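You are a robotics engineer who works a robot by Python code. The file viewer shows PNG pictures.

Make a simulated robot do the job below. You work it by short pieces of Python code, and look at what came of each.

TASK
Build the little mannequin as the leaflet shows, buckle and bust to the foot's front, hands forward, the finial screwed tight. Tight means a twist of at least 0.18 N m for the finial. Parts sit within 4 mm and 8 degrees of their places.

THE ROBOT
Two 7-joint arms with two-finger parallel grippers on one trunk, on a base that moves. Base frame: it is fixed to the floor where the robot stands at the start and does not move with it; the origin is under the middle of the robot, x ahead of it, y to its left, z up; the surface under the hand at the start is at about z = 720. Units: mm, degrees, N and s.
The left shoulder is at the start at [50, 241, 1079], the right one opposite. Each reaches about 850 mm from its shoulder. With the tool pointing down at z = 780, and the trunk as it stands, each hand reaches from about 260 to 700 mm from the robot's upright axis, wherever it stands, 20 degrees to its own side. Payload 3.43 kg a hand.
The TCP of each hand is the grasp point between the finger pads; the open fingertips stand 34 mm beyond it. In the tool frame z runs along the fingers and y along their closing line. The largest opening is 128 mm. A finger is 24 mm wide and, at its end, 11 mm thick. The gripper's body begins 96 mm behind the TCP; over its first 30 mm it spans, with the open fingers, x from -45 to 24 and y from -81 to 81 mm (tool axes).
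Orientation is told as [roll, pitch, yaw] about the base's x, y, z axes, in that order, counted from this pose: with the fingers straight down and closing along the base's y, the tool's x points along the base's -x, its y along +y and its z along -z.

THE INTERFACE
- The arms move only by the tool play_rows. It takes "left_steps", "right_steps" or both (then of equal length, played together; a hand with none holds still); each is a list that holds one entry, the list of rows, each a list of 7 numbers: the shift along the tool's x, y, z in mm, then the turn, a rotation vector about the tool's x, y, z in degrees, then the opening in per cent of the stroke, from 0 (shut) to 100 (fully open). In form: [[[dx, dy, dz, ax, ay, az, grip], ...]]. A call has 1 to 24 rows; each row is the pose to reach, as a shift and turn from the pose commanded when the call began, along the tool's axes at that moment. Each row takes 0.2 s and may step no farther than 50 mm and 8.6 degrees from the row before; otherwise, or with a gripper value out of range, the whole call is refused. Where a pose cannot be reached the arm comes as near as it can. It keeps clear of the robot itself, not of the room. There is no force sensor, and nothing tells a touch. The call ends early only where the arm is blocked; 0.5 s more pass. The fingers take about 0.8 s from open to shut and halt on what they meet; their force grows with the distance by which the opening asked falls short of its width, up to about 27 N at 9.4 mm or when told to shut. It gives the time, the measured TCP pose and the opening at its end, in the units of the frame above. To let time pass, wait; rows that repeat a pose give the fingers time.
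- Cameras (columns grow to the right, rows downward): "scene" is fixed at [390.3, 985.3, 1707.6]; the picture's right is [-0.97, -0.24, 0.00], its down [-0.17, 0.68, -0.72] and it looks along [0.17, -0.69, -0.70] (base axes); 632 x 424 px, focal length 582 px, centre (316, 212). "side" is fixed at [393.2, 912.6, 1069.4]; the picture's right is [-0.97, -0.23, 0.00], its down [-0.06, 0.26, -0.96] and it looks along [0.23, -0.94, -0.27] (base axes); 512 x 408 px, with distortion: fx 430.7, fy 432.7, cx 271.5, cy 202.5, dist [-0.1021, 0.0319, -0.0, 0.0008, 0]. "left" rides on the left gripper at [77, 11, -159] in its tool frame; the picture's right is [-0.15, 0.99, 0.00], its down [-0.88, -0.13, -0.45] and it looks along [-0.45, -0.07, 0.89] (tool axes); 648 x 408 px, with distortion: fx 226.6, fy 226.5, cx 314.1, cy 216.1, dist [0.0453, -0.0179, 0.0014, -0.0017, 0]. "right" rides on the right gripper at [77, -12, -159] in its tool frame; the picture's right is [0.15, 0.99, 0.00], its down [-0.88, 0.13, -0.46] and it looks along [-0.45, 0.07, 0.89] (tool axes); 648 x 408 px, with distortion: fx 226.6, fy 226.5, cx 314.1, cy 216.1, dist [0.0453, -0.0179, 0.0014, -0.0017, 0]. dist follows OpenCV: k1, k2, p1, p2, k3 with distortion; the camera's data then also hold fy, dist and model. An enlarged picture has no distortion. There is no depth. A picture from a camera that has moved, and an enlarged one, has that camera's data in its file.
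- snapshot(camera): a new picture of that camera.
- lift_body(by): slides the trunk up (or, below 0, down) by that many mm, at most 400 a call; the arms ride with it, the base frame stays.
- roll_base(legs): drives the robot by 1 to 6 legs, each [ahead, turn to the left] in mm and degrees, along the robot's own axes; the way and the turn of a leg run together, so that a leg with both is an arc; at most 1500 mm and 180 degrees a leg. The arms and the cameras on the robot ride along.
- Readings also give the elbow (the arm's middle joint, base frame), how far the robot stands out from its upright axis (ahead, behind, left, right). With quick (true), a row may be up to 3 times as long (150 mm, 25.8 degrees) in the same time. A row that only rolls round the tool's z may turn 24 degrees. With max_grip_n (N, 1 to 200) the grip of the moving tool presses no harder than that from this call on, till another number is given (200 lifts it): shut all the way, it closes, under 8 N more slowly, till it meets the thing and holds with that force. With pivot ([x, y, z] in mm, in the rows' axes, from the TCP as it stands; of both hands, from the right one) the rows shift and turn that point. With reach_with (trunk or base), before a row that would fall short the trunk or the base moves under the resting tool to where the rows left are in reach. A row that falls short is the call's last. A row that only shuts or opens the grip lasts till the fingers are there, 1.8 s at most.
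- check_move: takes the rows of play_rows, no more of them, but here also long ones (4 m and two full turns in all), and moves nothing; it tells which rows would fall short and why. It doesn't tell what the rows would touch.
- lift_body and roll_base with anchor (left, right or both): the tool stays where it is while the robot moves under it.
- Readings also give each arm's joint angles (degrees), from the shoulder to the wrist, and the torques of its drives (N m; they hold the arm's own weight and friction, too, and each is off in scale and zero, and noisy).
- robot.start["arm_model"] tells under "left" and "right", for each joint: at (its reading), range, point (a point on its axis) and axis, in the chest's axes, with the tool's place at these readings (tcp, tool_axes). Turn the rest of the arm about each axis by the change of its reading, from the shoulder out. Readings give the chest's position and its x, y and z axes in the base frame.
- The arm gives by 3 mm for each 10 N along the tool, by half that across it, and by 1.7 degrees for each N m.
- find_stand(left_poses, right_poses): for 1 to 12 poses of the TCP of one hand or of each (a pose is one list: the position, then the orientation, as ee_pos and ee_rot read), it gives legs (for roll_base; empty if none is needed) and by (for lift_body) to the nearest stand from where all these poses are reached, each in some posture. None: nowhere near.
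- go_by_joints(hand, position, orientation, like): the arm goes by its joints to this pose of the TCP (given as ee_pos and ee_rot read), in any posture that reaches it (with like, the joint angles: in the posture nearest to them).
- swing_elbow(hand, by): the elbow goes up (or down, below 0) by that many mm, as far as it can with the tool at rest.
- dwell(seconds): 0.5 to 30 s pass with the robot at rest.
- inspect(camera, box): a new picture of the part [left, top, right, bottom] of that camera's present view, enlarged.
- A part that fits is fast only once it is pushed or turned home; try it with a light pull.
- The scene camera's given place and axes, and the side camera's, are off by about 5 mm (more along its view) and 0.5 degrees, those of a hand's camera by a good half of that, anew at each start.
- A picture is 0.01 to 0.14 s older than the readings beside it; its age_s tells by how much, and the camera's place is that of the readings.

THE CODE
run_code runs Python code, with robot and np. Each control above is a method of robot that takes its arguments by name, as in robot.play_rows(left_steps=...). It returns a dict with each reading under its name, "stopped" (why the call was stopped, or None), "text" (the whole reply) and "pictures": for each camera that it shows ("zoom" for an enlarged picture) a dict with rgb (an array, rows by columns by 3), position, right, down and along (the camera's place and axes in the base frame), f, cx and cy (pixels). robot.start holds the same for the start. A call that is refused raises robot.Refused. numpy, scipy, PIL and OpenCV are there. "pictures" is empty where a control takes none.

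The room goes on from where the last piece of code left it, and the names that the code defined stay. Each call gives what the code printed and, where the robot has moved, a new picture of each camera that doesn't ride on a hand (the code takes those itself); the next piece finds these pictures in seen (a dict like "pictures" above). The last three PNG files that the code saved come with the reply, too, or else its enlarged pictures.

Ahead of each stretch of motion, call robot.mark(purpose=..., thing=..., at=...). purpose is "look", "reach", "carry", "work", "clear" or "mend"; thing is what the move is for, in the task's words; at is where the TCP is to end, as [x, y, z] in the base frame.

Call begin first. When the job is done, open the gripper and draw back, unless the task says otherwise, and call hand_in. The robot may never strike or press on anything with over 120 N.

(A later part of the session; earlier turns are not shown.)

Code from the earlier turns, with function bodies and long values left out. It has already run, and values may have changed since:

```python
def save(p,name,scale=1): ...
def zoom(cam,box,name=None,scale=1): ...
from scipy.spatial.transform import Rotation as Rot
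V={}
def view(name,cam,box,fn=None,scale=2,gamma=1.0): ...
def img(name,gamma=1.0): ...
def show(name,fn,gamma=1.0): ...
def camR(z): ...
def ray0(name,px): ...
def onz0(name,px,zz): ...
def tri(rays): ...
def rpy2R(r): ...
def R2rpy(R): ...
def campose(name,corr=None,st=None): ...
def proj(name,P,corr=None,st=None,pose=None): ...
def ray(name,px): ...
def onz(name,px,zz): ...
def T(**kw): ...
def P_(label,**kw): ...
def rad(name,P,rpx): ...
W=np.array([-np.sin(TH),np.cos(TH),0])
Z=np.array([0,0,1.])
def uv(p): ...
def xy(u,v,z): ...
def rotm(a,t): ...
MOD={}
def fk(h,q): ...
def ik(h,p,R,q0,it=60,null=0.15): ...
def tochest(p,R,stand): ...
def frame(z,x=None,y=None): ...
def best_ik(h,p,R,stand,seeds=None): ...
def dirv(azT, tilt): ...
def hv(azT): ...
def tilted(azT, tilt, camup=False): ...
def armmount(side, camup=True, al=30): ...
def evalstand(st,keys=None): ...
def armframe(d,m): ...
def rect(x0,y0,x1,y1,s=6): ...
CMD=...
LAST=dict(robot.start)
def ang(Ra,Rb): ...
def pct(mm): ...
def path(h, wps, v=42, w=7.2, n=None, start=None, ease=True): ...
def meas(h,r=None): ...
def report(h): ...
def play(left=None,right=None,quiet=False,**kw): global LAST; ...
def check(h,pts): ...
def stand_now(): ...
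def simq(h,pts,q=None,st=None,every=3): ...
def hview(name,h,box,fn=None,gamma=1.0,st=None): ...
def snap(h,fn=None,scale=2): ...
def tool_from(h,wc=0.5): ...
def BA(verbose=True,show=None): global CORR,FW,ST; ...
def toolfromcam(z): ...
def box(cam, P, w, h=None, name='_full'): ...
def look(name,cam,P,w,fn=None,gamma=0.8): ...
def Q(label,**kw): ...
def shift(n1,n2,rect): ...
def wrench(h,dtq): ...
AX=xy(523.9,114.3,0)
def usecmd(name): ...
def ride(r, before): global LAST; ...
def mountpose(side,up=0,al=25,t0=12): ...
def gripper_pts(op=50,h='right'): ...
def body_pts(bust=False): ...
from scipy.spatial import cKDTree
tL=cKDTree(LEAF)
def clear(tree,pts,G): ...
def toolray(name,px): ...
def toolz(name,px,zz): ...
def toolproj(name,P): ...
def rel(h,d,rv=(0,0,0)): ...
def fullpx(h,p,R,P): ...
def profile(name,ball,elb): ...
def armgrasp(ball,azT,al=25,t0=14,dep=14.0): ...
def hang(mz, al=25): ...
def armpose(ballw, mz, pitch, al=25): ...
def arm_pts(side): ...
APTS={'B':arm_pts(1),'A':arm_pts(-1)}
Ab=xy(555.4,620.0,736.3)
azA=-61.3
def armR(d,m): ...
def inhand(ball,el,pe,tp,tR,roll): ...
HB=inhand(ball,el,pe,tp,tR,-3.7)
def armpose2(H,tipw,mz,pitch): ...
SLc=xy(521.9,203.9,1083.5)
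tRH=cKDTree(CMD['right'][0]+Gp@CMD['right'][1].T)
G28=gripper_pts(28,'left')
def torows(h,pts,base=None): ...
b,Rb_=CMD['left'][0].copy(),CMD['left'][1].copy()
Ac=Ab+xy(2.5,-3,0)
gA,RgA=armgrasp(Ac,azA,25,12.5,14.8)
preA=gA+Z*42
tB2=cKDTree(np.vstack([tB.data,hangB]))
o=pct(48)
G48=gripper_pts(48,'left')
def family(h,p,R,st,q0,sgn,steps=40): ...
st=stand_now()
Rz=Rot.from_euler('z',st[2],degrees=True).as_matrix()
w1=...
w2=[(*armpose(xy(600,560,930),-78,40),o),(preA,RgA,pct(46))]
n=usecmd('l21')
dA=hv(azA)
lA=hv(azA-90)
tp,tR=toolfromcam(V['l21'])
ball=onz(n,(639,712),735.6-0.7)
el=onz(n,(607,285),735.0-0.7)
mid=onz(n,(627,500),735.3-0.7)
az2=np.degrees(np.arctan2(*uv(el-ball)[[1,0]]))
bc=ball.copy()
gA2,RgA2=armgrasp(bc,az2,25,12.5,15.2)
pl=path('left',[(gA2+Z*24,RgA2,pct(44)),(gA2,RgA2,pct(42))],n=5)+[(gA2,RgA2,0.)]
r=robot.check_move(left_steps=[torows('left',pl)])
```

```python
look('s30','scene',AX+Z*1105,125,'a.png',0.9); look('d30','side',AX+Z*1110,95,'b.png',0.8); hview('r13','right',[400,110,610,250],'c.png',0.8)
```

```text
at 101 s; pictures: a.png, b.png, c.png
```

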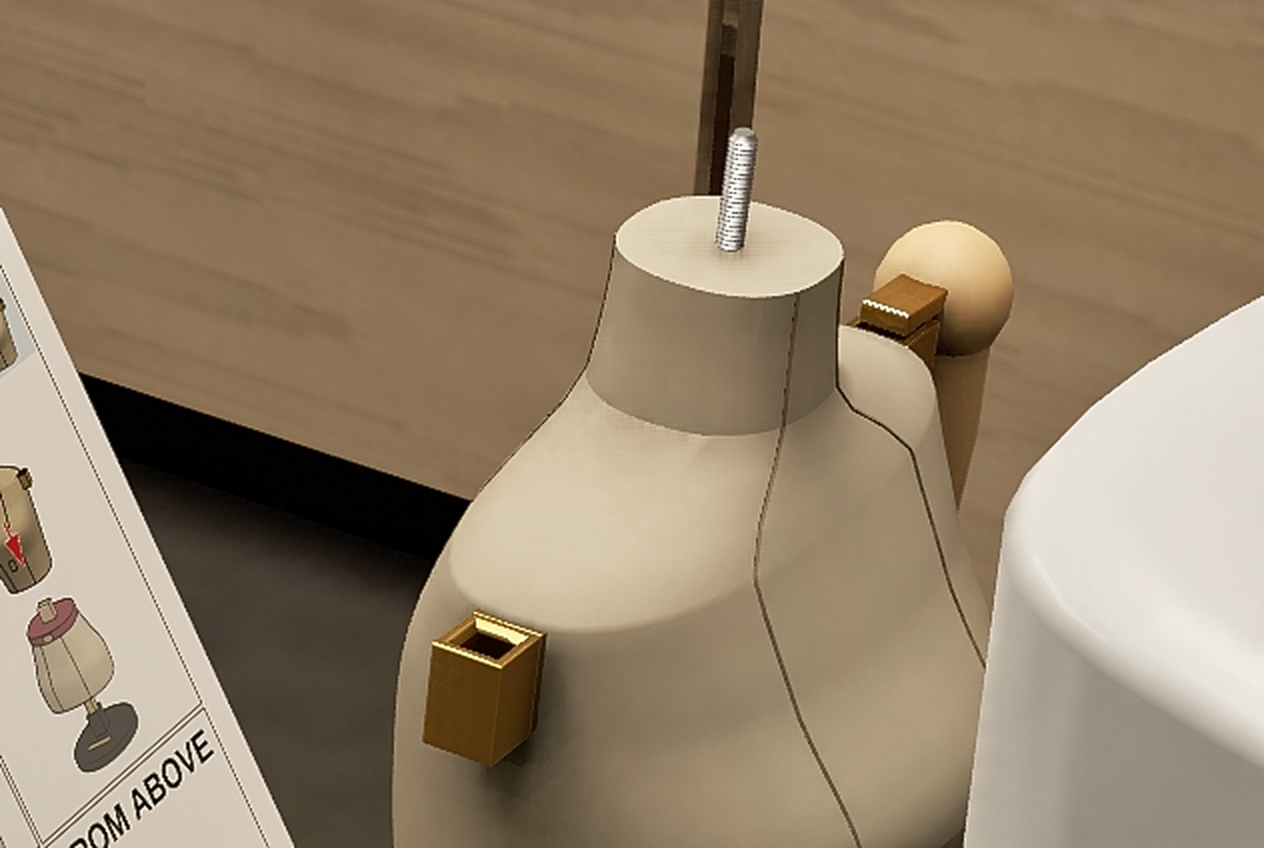

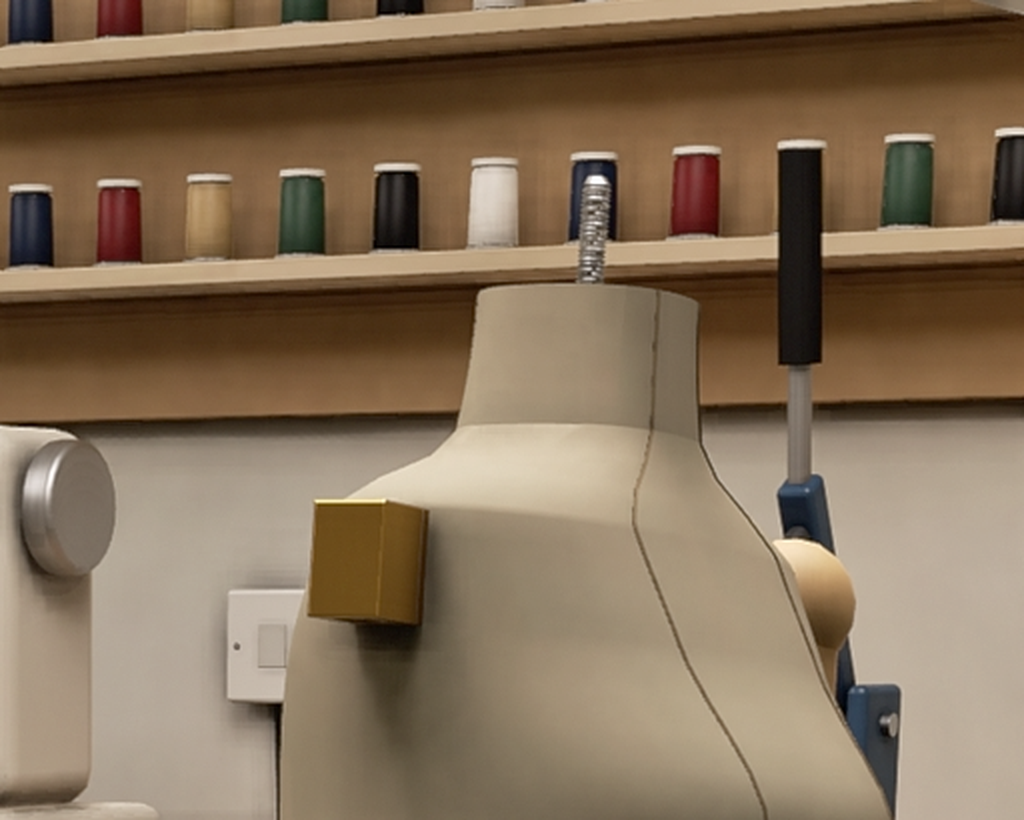

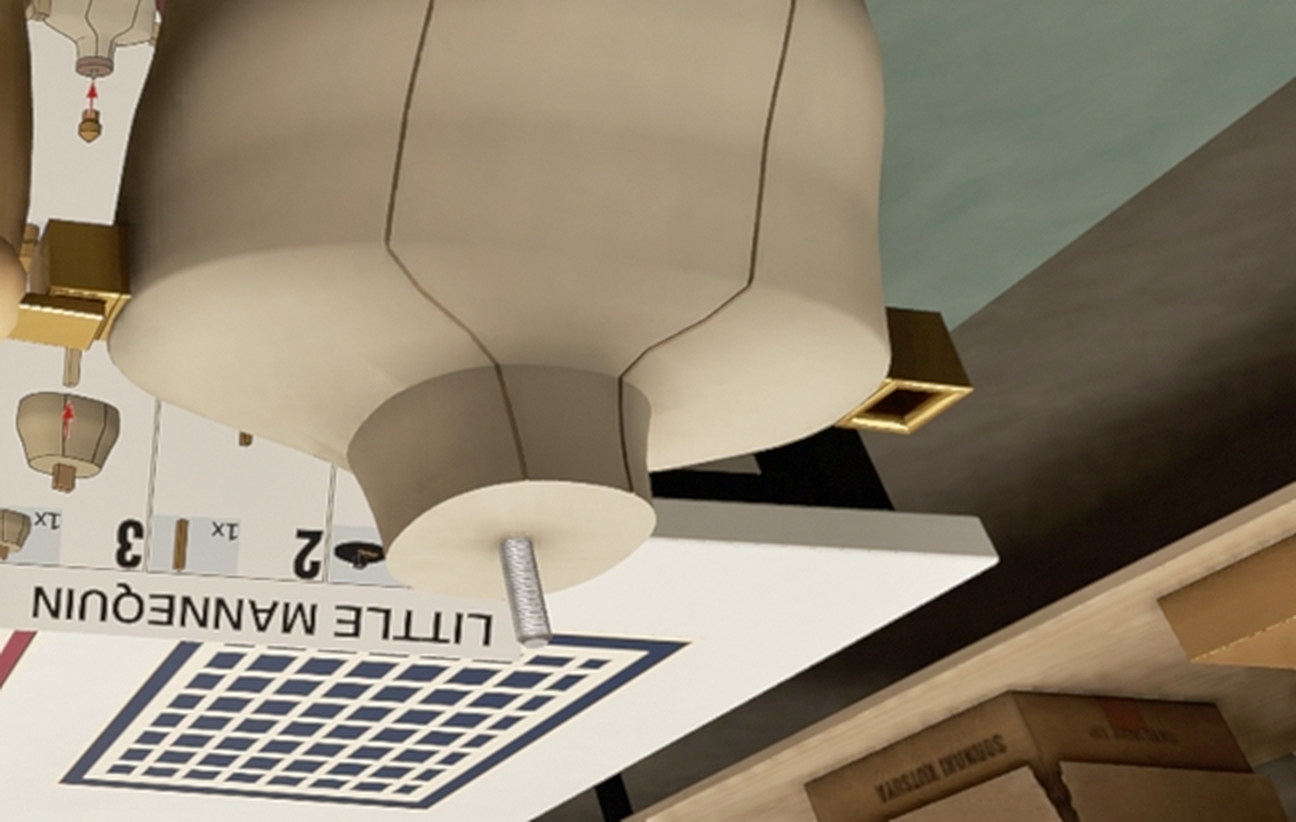

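```python
F0=[dict(s22=(659,183),r10=(693,662),d22=(527,147)),dict(s22=(316,802),r10=(1008,415),d22=(233,548)),dict(s22=(393,830),r10=(1076,372),d22=(308,548)),
dict(s22=(690,700),d22=(581,540),r10=(872,286)),dict(s22=(877,517),d22=(741,543),r10=(513,270)),dict(s22=(719,516),d22=(597,430),r10=(754,390)),dict(s22=(781,458),d22=(652,432),r10=(632,383))]
F1_=[dict(s30=(744,132),d30=(597,176),r13=(537,643)),dict(s30=(431,643),d30=(314,501),r13=(907,434)),dict(s30=(498,668),d30=(386,501),r13=(974,389)),
dict(s30=(757,578),d30=(634,525),r13=(751,284)),dict(s30=(912,450),d30=(775,555),r13=(388,246)),dict(s30=(784,427),d30=(651,431),r13=(622,378)),dict(s30=(838,386),d30=(701,441),r13=(499,364))]
M0=np.array([T(**f)[0] for f in F0]); M1=np.array([T(**f)[0] for f in F1_])
def rigid(A,B):
    r,_=Rot.align_vectors(B-B.mean(0),A-A.mean(0)); R=r.as_matrix(); t=B.mean(0)-R@A.mean(0)
    print('rot(uvz)',np.round(uv(np.degrees(r.as_rotvec())),2).tolist(),'resid',np.linalg.norm(A@R.T+t-B,axis=1)); return R,t
RB,tB_=rigid(M0,M1)
SL1=RB@SLc+tB_; print('socket L now',uv(SL1),'stud',uv(M1[0]),'waist',uv(RB@xy(523.5,114.5,934)+tB_))
tp,tR=toolfromcam(V['l22']); tp=(tp+meas('left')[0])/2
n=usecmd('l22'); nw=usecmd('l22w'); cp,cR=CMD['left']; dz=0.6
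ballA=onz(n,(579,563),735.6+dz); elA=onz(nw,(582,147),735+dz)
peA=[onz(n,p,764.8+dz) for p in[(490,195),(589,186)]]
HA=inhand(ballA,elA,peA,cp,cR,3.7); print(HA['tip'],HA['ball'],HB['tip'],HB['ball'])
print([np.round((cR@HA['R']).T@(onz(n,p,766.7+dz)-ballA),1) for p in[(462,402),(618,391),(612,344),(462,355)]])
heldA=HA['ball']+APTS['A'][::3]@HA['R'].T
Rm_=RB@armR(-Z,-W)@HA['R'].T; upB=RB@Z
OFFL=xy(-1.5,1.0,0.2)
hovL=SL1+upB*10-OFFL; Pm=hovL-Rm_@HA['tip']
tB3=cKDTree(tB2.data@RB.T+tB_)
p0,Rs=CMD['left']
wA=[(p0+Z*40,Rs),armpose2(HA,xy(600,560,930),-78,38),armpose2(HA,xy(590,430,1080),-90,78),(Pm+xy(8,60,24),Rm_),(Pm,Rm_)]
pa=path('left',wA,v=44,w=7.0); print(len(pa)); simq('left',pa,every=2)
print([round(clear(tB3,[p],heldA)) for p in pa],[round(clear(tL,[p],heldA)) for p in pa],[round(clear(tB3,[p],G28[::2])) for p in pa],[round((p[0]+heldA@p[1].T)[:,2].min()) for p in pa],round(clear(tRH,pa[-4:],G28[::2])))
print('seated',clear(tB3,[(Pm-upB*28,Rm_,0)],G28),clear(tRH,[(Pm-upB*28,Rm_,0)],G28))
check('left',pa)
```

```text
rot(uvz) [4.76, -0.55, -0.06] resid [0.2 0.3 0.2 0.4 0.3 0.2 0.3]
socket L now [ 520.7  178.5 1090.6] stud [ 519.5   83.7 1157.2] waist [523.6 101.8 934.2]
peg tip in arm frame [19.5  0.  25.3]
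[13.5  1.6 -6.6] [-17.6  -0.2 -13.8] [13.7 -0.8 -4.9] [-16.9  -0.2 -11.4]
[array([-4.9,  6.4, 30.7]), array([-5.7, -4.9, 31.5]), array([-1.4, -4.8, 31.5]), array([-0.6,  6.3, 30.8])]
21
0 [  41.   78. -118.   82.   46.   54. -171.] err 0.0 margin 1
2 [  53.   94. -114.   99.   20.   36. -150.] err 0.0 margin 22
4 [ 44. 100. -89. 109. -29.  28. -99.] err 0.0 margin 35
6 [ 37.  99. -66. 115. -65.  42. -57.] err 0.0 margin 29
8 [ 42.  91. -51. 120. -83.  68. -34.] err 0.0 margin 24
10 [ 57.  72. -47. 122. -90. 101. -18.] err 0.0 margin 14
12 [ 95.  56. -81. 117. -82. 109.  -7.] err 0.0 margin 6
14 [ 115.   35. -101.  108.  -70.  105.    1.] err 0.0 margin 10
16 [ 123.   14. -110.   96.  -58.  103.    3.] err 0.0 margin 12
18 [ 125.   -6. -114.   77.  -50.  104.    0.] err 0.0 margin 11
20 [ 121.  -13. -115.   68.  -51.  105.   -0.] err 0.0 margin 10
[193, 186, 186, 188, 192, 196, 201, 206, 210, 213, 215, 217, 220, 213, 191, 151, 111, 73, 35, 13, 5] [133, 141, 150, 158, 164, 172, 183, 194, 205, 217, 221, 224, 228, 228, 232, 241, 254, 267, 272, 268, 266] [376, 371, 368, 365, 362, 358, 354, 346, 316, 284, 252, 220, 189, 158, 133, 120, 89, 56, 39, 10, 5] [729, 753, 757, 758, 759, 761, 767, 775, 787, 804, 823, 842, 860, 875, 890, 901, 910, 916, 913, 900, 893] 86
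seated 4.2017622952453495 87.19462529850168
every row is in reach
at 101 s; pictures: scene, side
```

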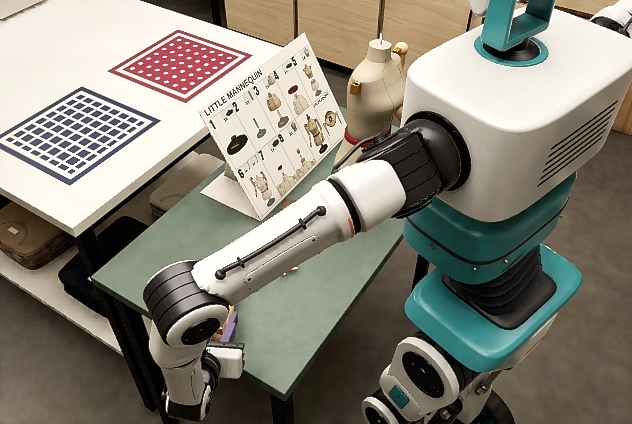

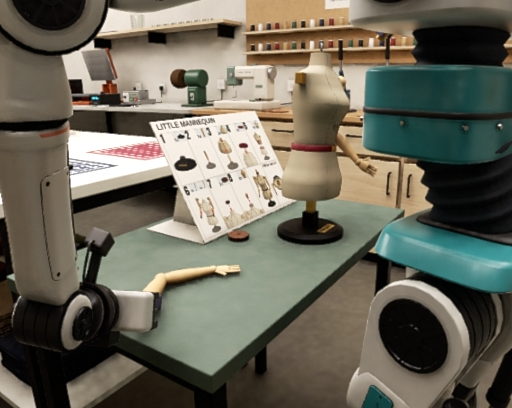

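```python
wA=[(p0+Z*55,Rs),armpose2(HA,xy(610,555,955),-80,36),armpose2(HA,xy(600,430,1085),-90,76),(Pm+xy(8,60,24),Rm_),(Pm,Rm_)]
pa=path('left',wA,v=42,w=6.6); print(len(pa),[round((p[0]+heldA@p[1].T)[:,2].min()) for p in pa])
r=robot.check_move(left_steps=[torows('left',pa)]); print(r['text'])
if 'every row is in reach' in r['text']:
    robot.mark(purpose='carry',thing='second arm',at=(Pm-upB*29).tolist())
    play(left=pa)
    hview('l23','left',[245,160,385,270],'a.png',0.8); look('r14','right',SL1+Z*15,90,'b.png',0.8); look('d31','side',SL1+Z*10,80,'c.png',0.7)
```

```text
22 [728, 764, 773, 778, 782, 786, 792, 801, 808, 818, 831, 844, 858, 870, 883, 895, 904, 911, 916, 912, 899, 893]
every row is in reach
left uv [ 521.3  194.2 1098.9] meas-cmd(uvz) [-1.4  2.4 -2.3] rot [-0.23, 0.03, 0.24] open 27.7 q [118.9, -12.4, -112.2, 69.6, -52.7, 105.7, 2.1] tq [13.75, 4.72, 4.68, -4.24, -0.16, 0.54, 0.06] elbow [593.4, 192.0, 1365.6]
clock 106.1 chest [243.5, 244.9, 1227.1]
at 106 s; pictures: scene, side, a.png, b.png, c.png
```

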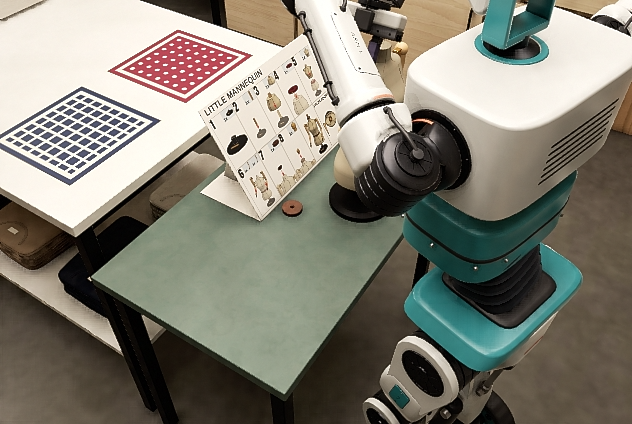

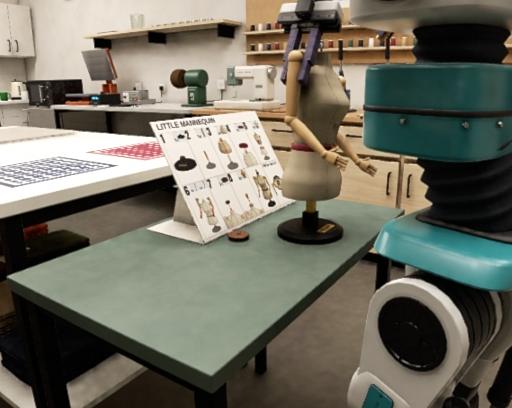

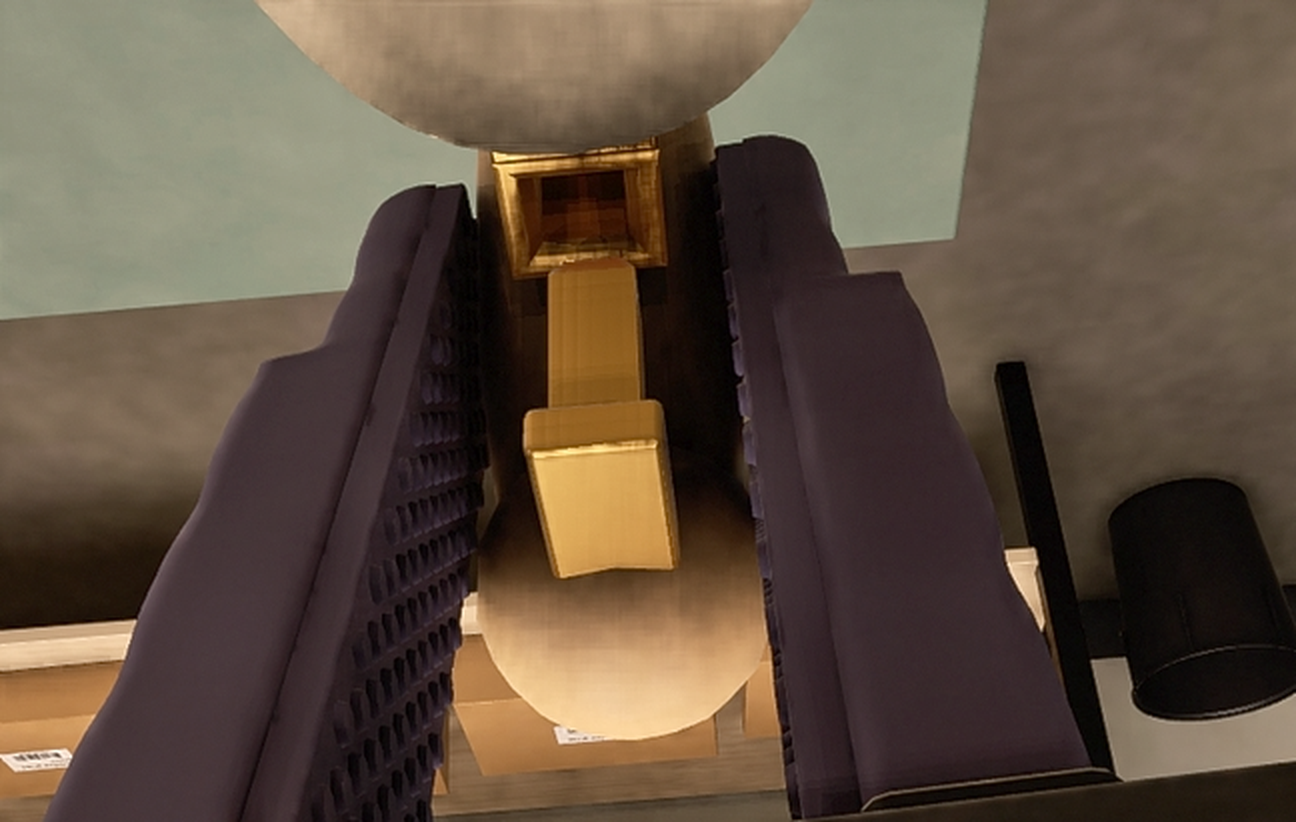

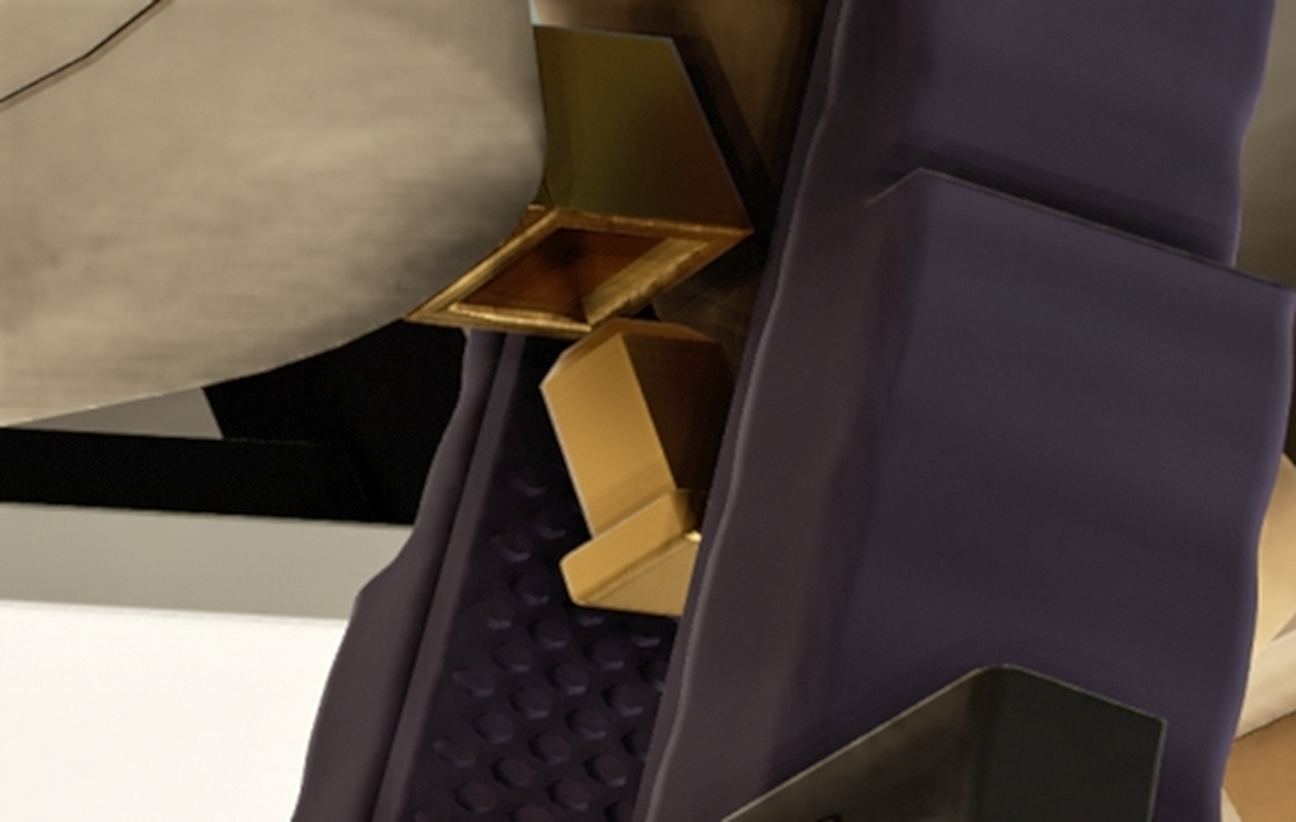

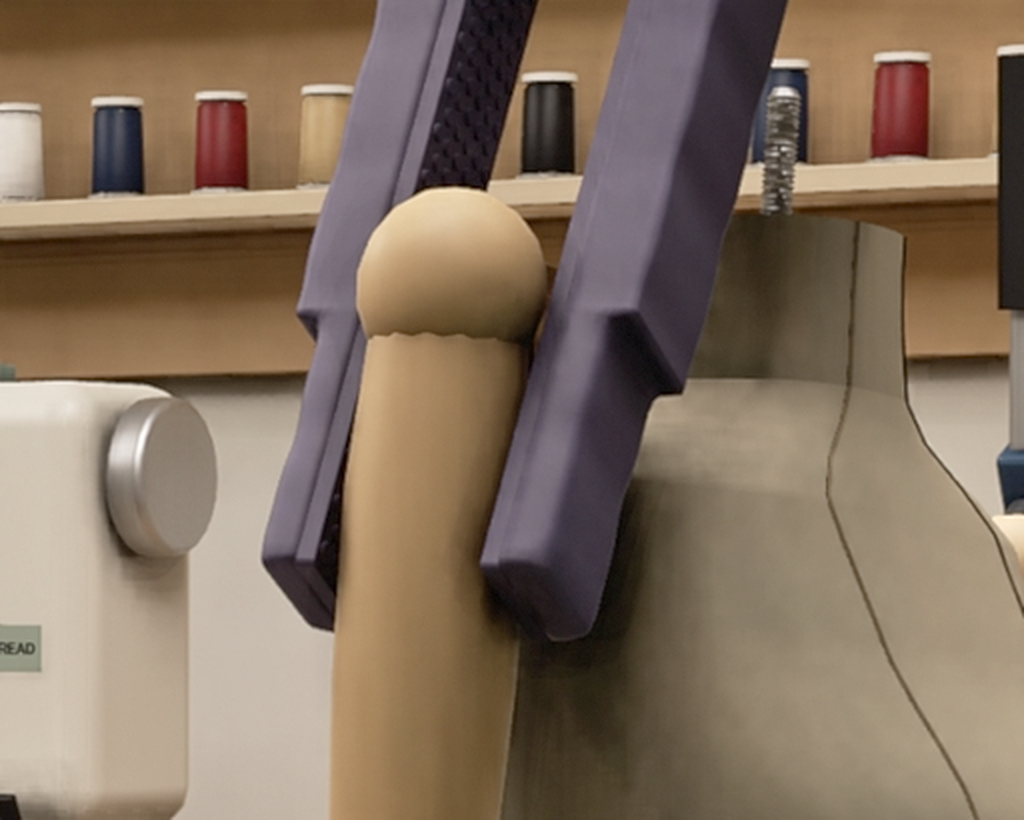

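```python
sk=np.array([T(l23=a,r14=b)[0] for a,b in[((494,163),(425,320)),((659,149),(556,206)),((667,266),(753,231)),((514,279),(590,338))]])
pg=np.array([T(l23=a,r14=b)[0] for a,b in[((548,272),(541,386)),((636,266),(622,334))]])
pt=np.array([T(l23=a,r14=b)[0] for a,b in[((526,455),(573,603)),((661,444),(698,535))]])
c=sk.mean(0); print(uv(c),uv(SL1))
for nm,P in(('sock',sk),('peg',pg),('plate',pt)): print(nm,[uv(RB.T@(p-c)) for p in P])
# single-camera check with the socket's and the peg's known heights
def onplane(n,px,p0,nn):
    o,d=ray(n,px); return o+d*((p0-o)@nn)/(d@nn)
c1=np.mean([onplane('l23',p,SL1,upB) for p in[(494,163),(659,149),(667,266),(514,279)]],0)
tp,tR=toolfromcam(V['l23']); print('model tip',uv(RB.T@(tp+tR@HA['tip']-c1)))
```

```text
[ 521.8  180.2 1089.7] [ 520.7  178.5 1090.6]
sock [array([ 7.8, -7.2, -0.2]), array([-8. , -8.1, -0. ]), array([-7.8,  7.7,  0.2]), array([8. , 7.6, 0. ])]
peg [array([ 3.5, -3.3, 10.3]), array([-4.8, -3.6, 10.8])]
plate [array([ 5.8, -4.9, 32.5]), array([-5.7, -4.9, 32.9])]
model tip [-0.6 -0.4  9.3]
at 106 s; pictures: none, as the robot has not moved
```

```python
a=CMD['left'][0]+RB@xy(0.6,-0.3,-3)
pl=path('left',[(a,None),(a-upB*25.3,None)],v=6)
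robot.mark(purpose='work',thing='second arm',at=pl[-1][0].tolist())
play(left=pl)
hview('l24','left',[245,160,385,270],'a.png',0.8); view('d32','side',box('side',SL1+Z*10,80),'b.png',gamma=0.7); look('r15','right',SL1+Z*15,90,'c.png',0.8)
print('neck shift',shift('d31','d32',(740,200,920,420)))
```

```text
left uv [ 522.5  195.6 1072.4] meas-cmd(uvz) [-1.   1.8 -0.6] rot [-0.23, 0.03, 0.24] open 27.7 q [116.4, -12.2, -113.6, 71.2, -54.3, 102.9, 3.1] tq [13.3, 3.78, 4.41, -3.74, -0.05, 0.62, 0.06] elbow [596.5, 189.7, 1351.9]
clock 107.8 chest [243.5, 244.8, 1227.1]
neck shift [-3.66, 0.66, 0.91]
at 108 s; pictures: scene, side, a.png, b.png, c.png
```

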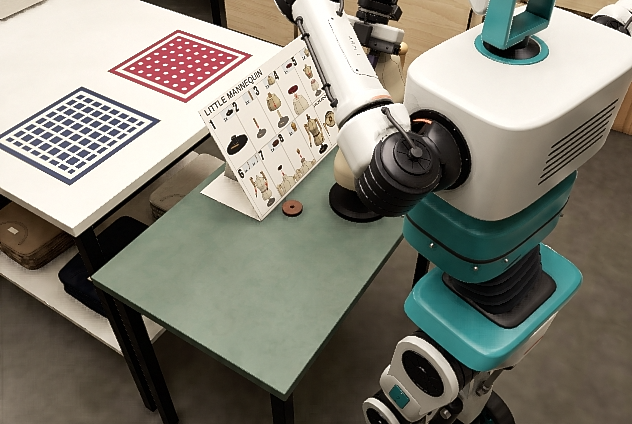

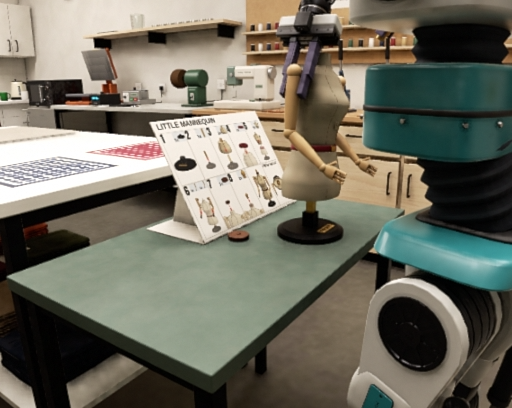

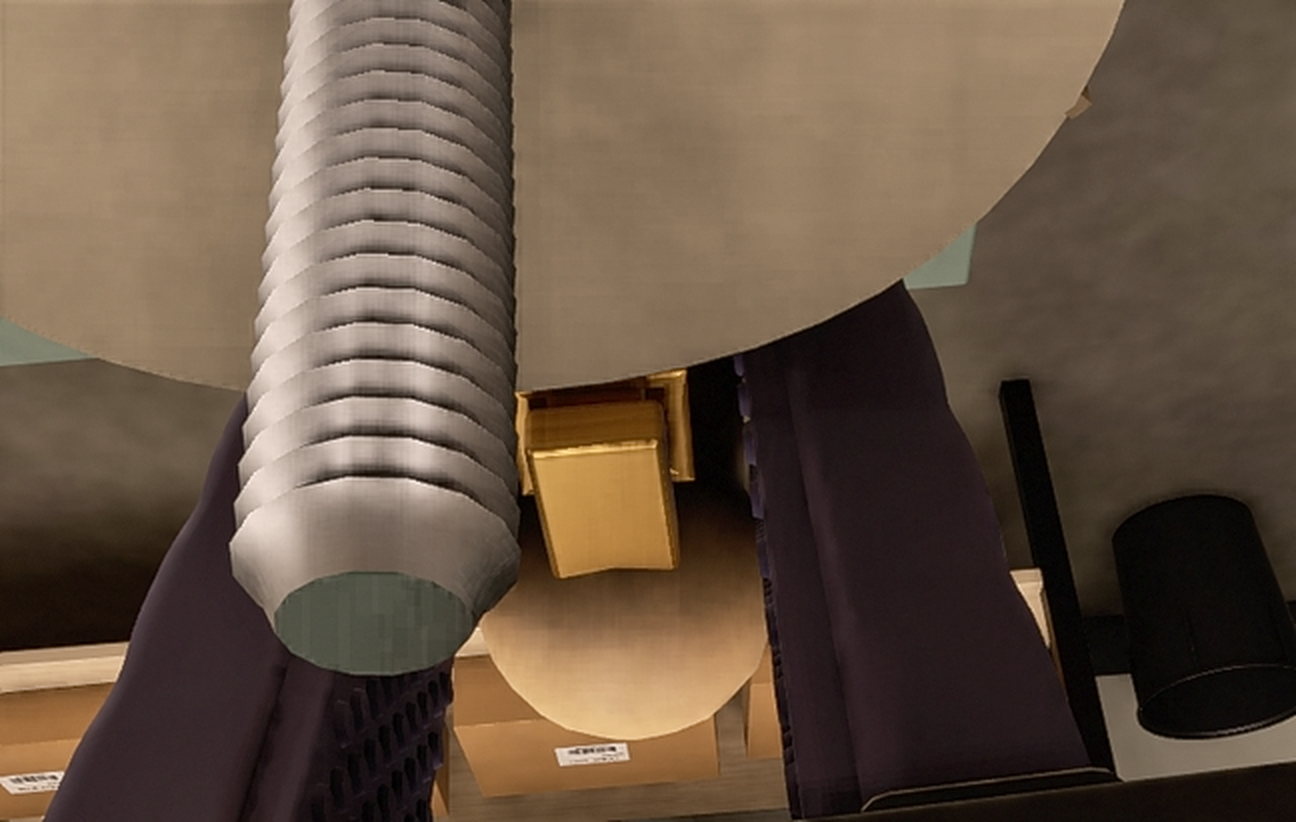

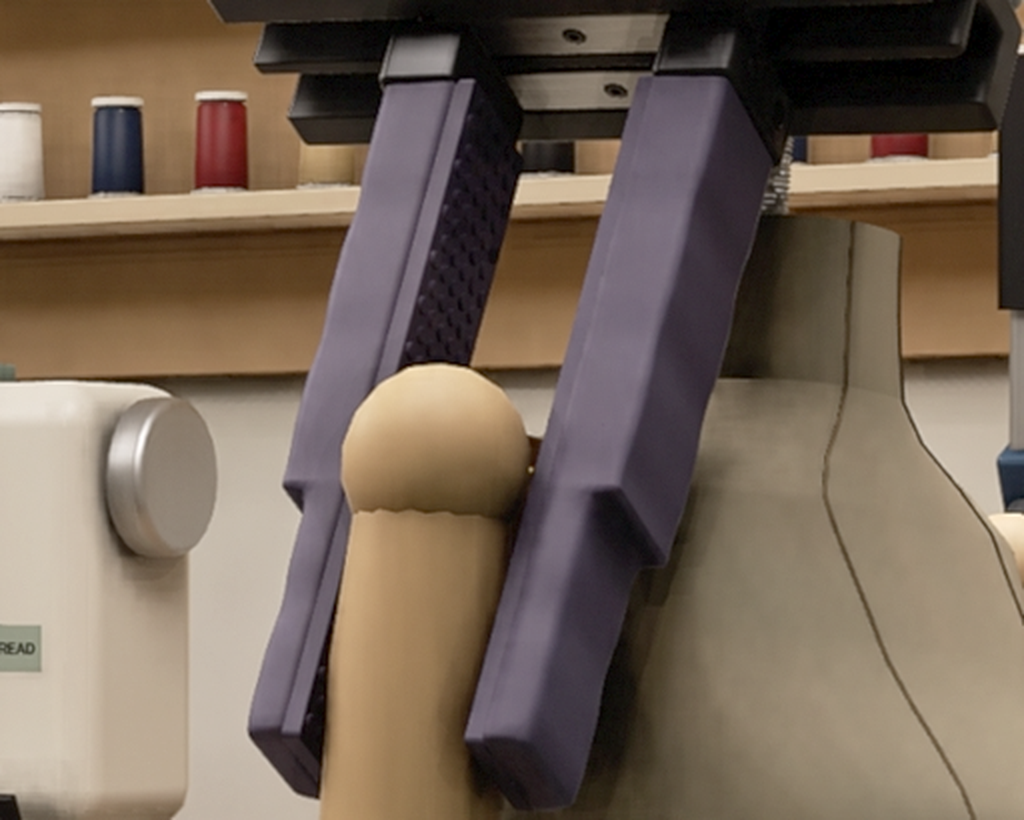

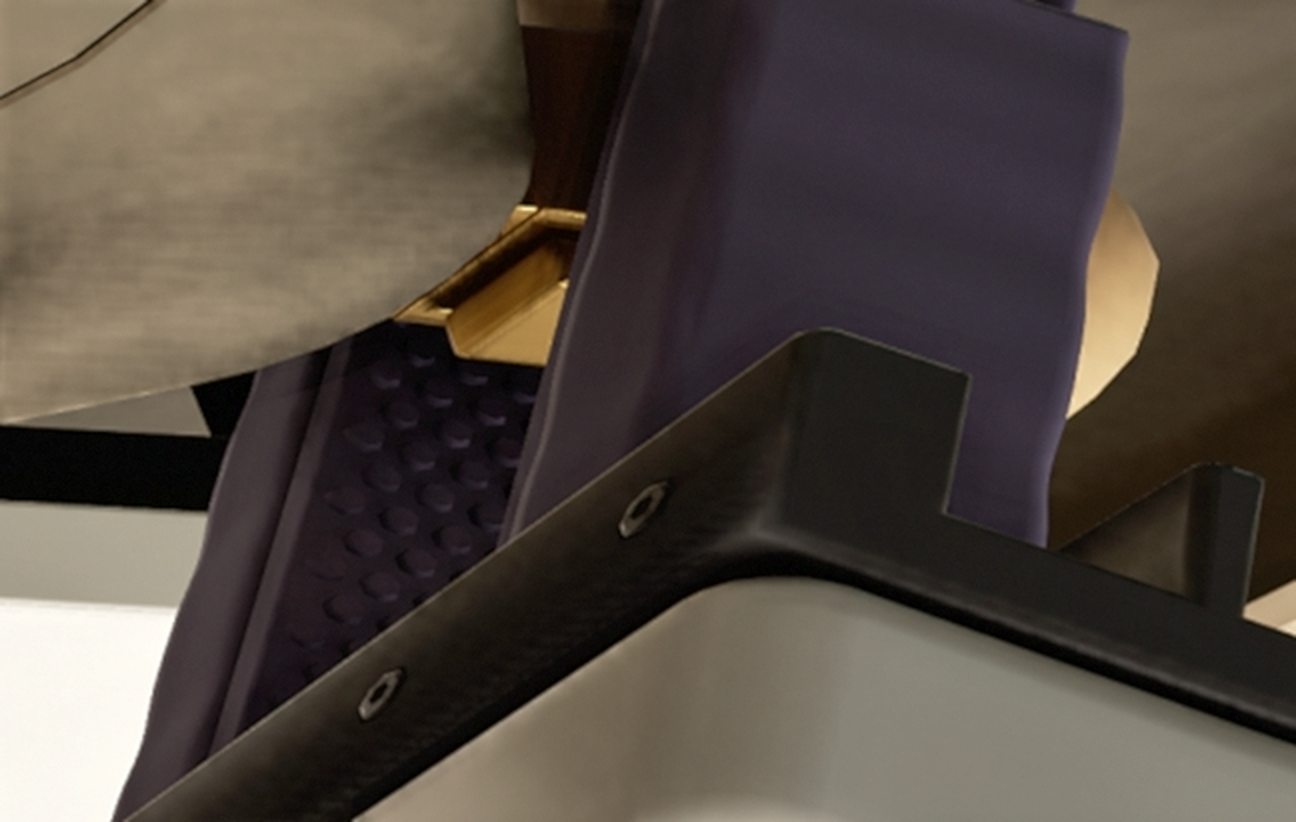

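```python
p,R=CMD['left']
pu=RB.T@(p-tB_)+xy(0.5,-1.5,-0.8); Ru=RB.T@R
print(uv(pu-p))
pl=path('left',[(pu,Ru)],n=6)
robot.mark(purpose='work',thing='second arm (press home, figure upright)',at=pu.tolist())
play(left=pl)
look('d33','side',AX+Z*950,300,'a.png',0.8); hview('r16','right',[380,0,640,250],'b.png',0.8)
capc=xy(647.0,236.4,0)
Rc=tilted(160,0)   # camera toward azimuth -20
hangA=SLc+xy(0,25.3,-2)+APTS['A']@armR(-Z,-W).T
tB4=cKDTree(np.vstack([tB2.data,hangA]))
o=pct(50); prec=capc+Z*800-OFFL
pl=[(pu,Ru,o)]+path('left',[(pu+xy(0,8,32),Ru,o),(pu+xy(25,75,75),tilted(90,18)@Rot.from_rotvec([0,0,0]).as_matrix(),o),(xy(640,290,1080),tilted(135,5),pct(62)),(xy(650,242,930),Rc,pct(66)),(prec,Rc,pct(66))],start=(pu,Ru,o),v=44,w=8)
print(len(pl),ang(Ru,tilted(90,25))); G66=gripper_pts(66,'left')
print([round(clear(tB4,[p],gripper_pts(p[2]*1.28,'left'))) for p in pl],[round(clear(tL,[p],G66)) for p in pl],round(clear(tRH,pl,G66[::3])))
def armline(q,st):
    pp,RR,pts,_=fk('left',q); Rz=Rot.from_euler('z',st[2],degrees=True).as_matrix(); P=pts@Rz.T+[st[0],st[1],st[3]]
    return P[3]+np.linspace(0,1,30)[:,None]*(P[5]-P[3])
q=np.array(LAST['left_joint angles']); st=stand_now(); out=[]
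for p in pl+[(capc+Z*756,Rc,0)]:
    q,e,mg,_=ik('left',*tochest(p[0],p[1],st),q,it=20,null=0.05); out.append((round(tB4.query(armline(q,st))[0].min()),round(mg)))
print(out,q); check('left',pl)
```

```text
[ 1.5 22.4 -9.1]
left uv [ 524.7  216.5 1065.1] meas-cmd(uvz) [-0.4  0.3  1.2] rot [0.07, 0.15, -0.03] open 27.7 q [118.6, -5.3, -114.2, 81.1, -54.2, 96.1, 4.4] tq [12.78, 3.48, 4.79, -3.49, 0.04, 0.27, -0.05] elbow [621.9, 215.7, 1366.1]
clock 109.2 chest [244.4, 245.5, 1224.9]
18 3.734179539261801
[8, 7, 5, 35, 48, 48, 53, 61, 67, 68, 69, 57, 37, 27, 25, 30, 35, 31] [251, 261, 272, 272, 256, 237, 217, 198, 181, 168, 154, 133, 113, 94, 72, 51, 36, 30] 122
[(118, 18), (138, 18), (173, 18), (212, 18), (235, 19), (245, 20), (253, 21), (259, 23), (262, 26), (259, 29), (237, 32), (203, 34), (170, 35), (139, 35), (119, 35), (109, 35), (104, 36), (102, 37), (105, 35)] [  73.2   12.  -109.    65.9  -97.    63.2   55.2]
every row is in reach
at 109 s; pictures: scene, side, a.png, b.png
```

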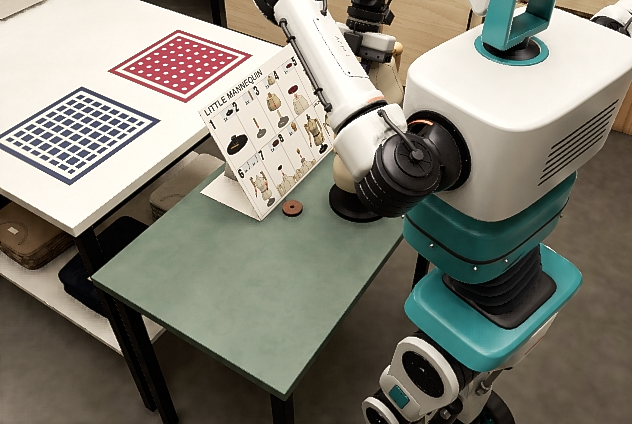

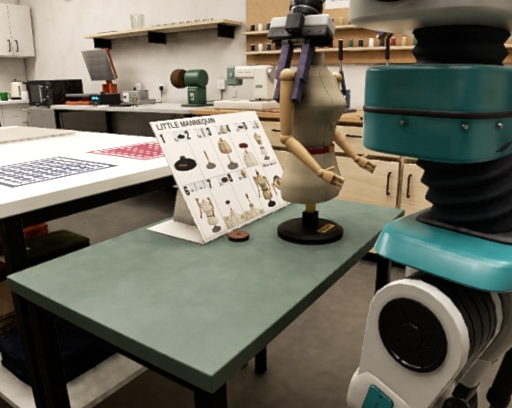

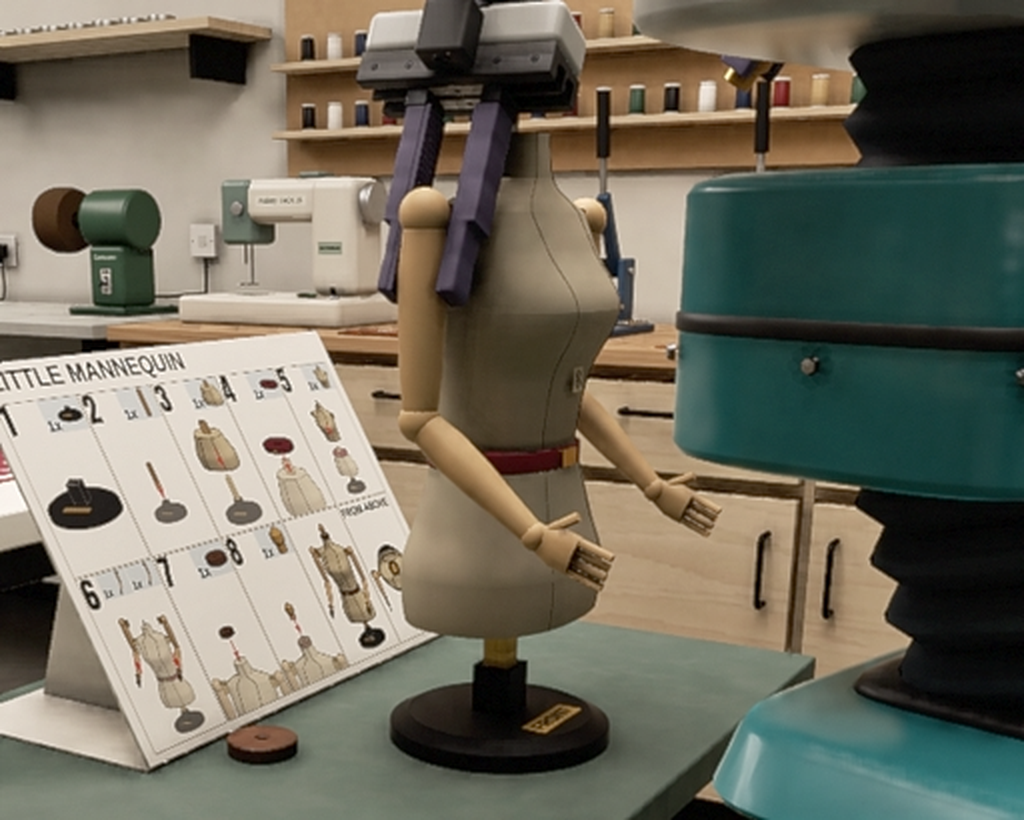

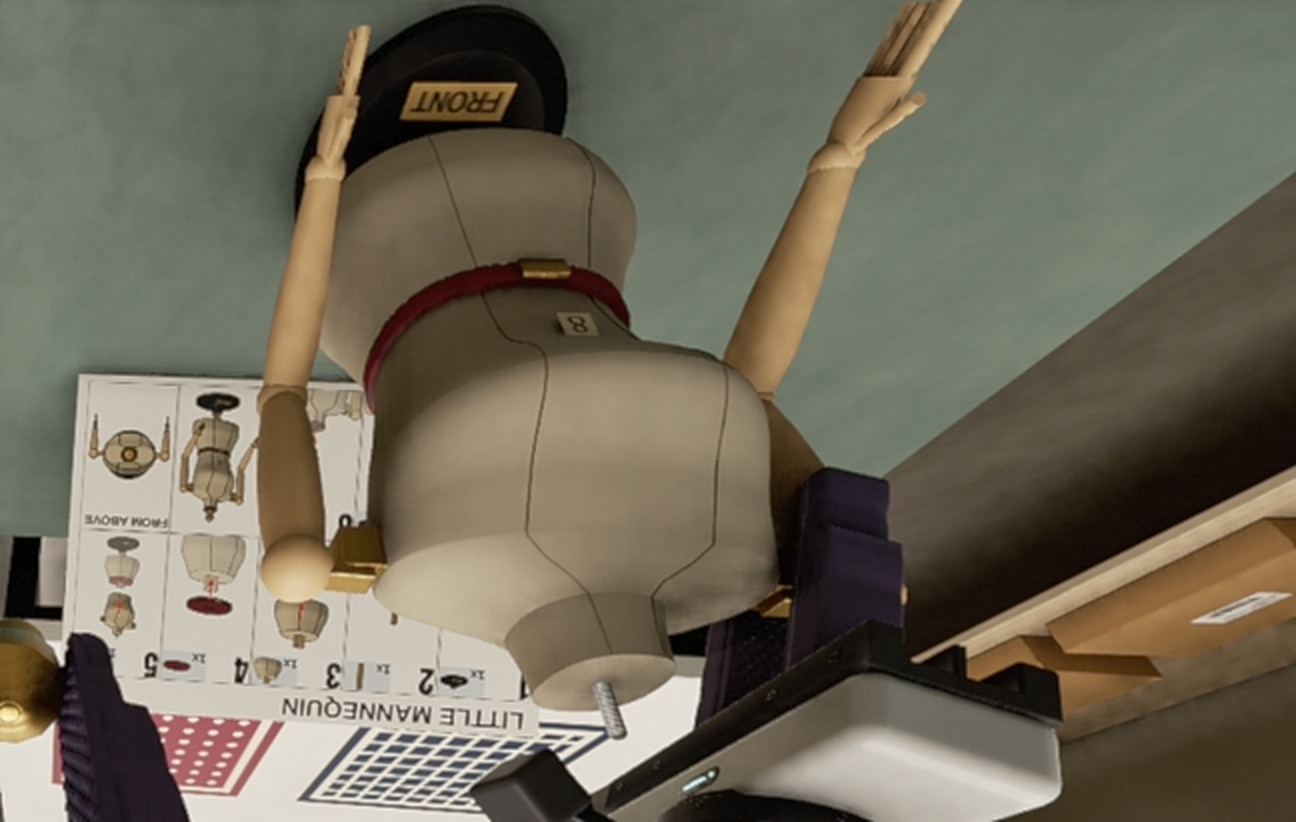

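```python
o=pct(54)
pl=[(pu+Z*1,Ru,o)]+path('left',[(pu+xy(0,10,34),Ru,o),(pu+xy(3,70,72),tilted(90,20),o),(xy(620,310,1090),tilted(130,6),pct(62)),(xy(650,244,930),Rc,pct(66)),(prec,Rc,pct(66))],start=(pu+Z,Ru,o),v=44,w=8)
print(len(pl),[round(clear(tB4,[p],gripper_pts(p[2]*1.28,'left'))) for p in pl])
robot.mark(purpose='clear',thing='second arm',at=pl[3][0].tolist())
robot.mark(purpose='reach',thing='cap',at=(capc+Z*756).tolist())
play(left=pl)
look('l25','left',capc+Z*732,170,'a.png',0.9); look('d34','side',AX+Z*1110,95,'b.png',0.8); hview('r17','right',[400,110,610,250],'c.png',0.8)
```

```text
18 [9, 9, 11, 43, 45, 41, 45, 53, 61, 63, 61, 48, 35, 28, 27, 32, 35, 31]
left uv [645.9 236.2 799. ] meas-cmd(uvz) [-2.6  0.8 -0.8] rot [0.07, 0.19, -0.4] open 65.9 q [89.8, 8.5, -128.2, 73.0, -77.0, 53.8, 56.5] tq [16.11, 0.77, 4.54, -1.84, -0.17, -0.1, 0.07] elbow [692.7, 261.0, 1212.4]
clock 113.8 chest [244.2, 244.4, 1224.4]
at 114 s; pictures: scene, side, a.png, b.png, c.png
```

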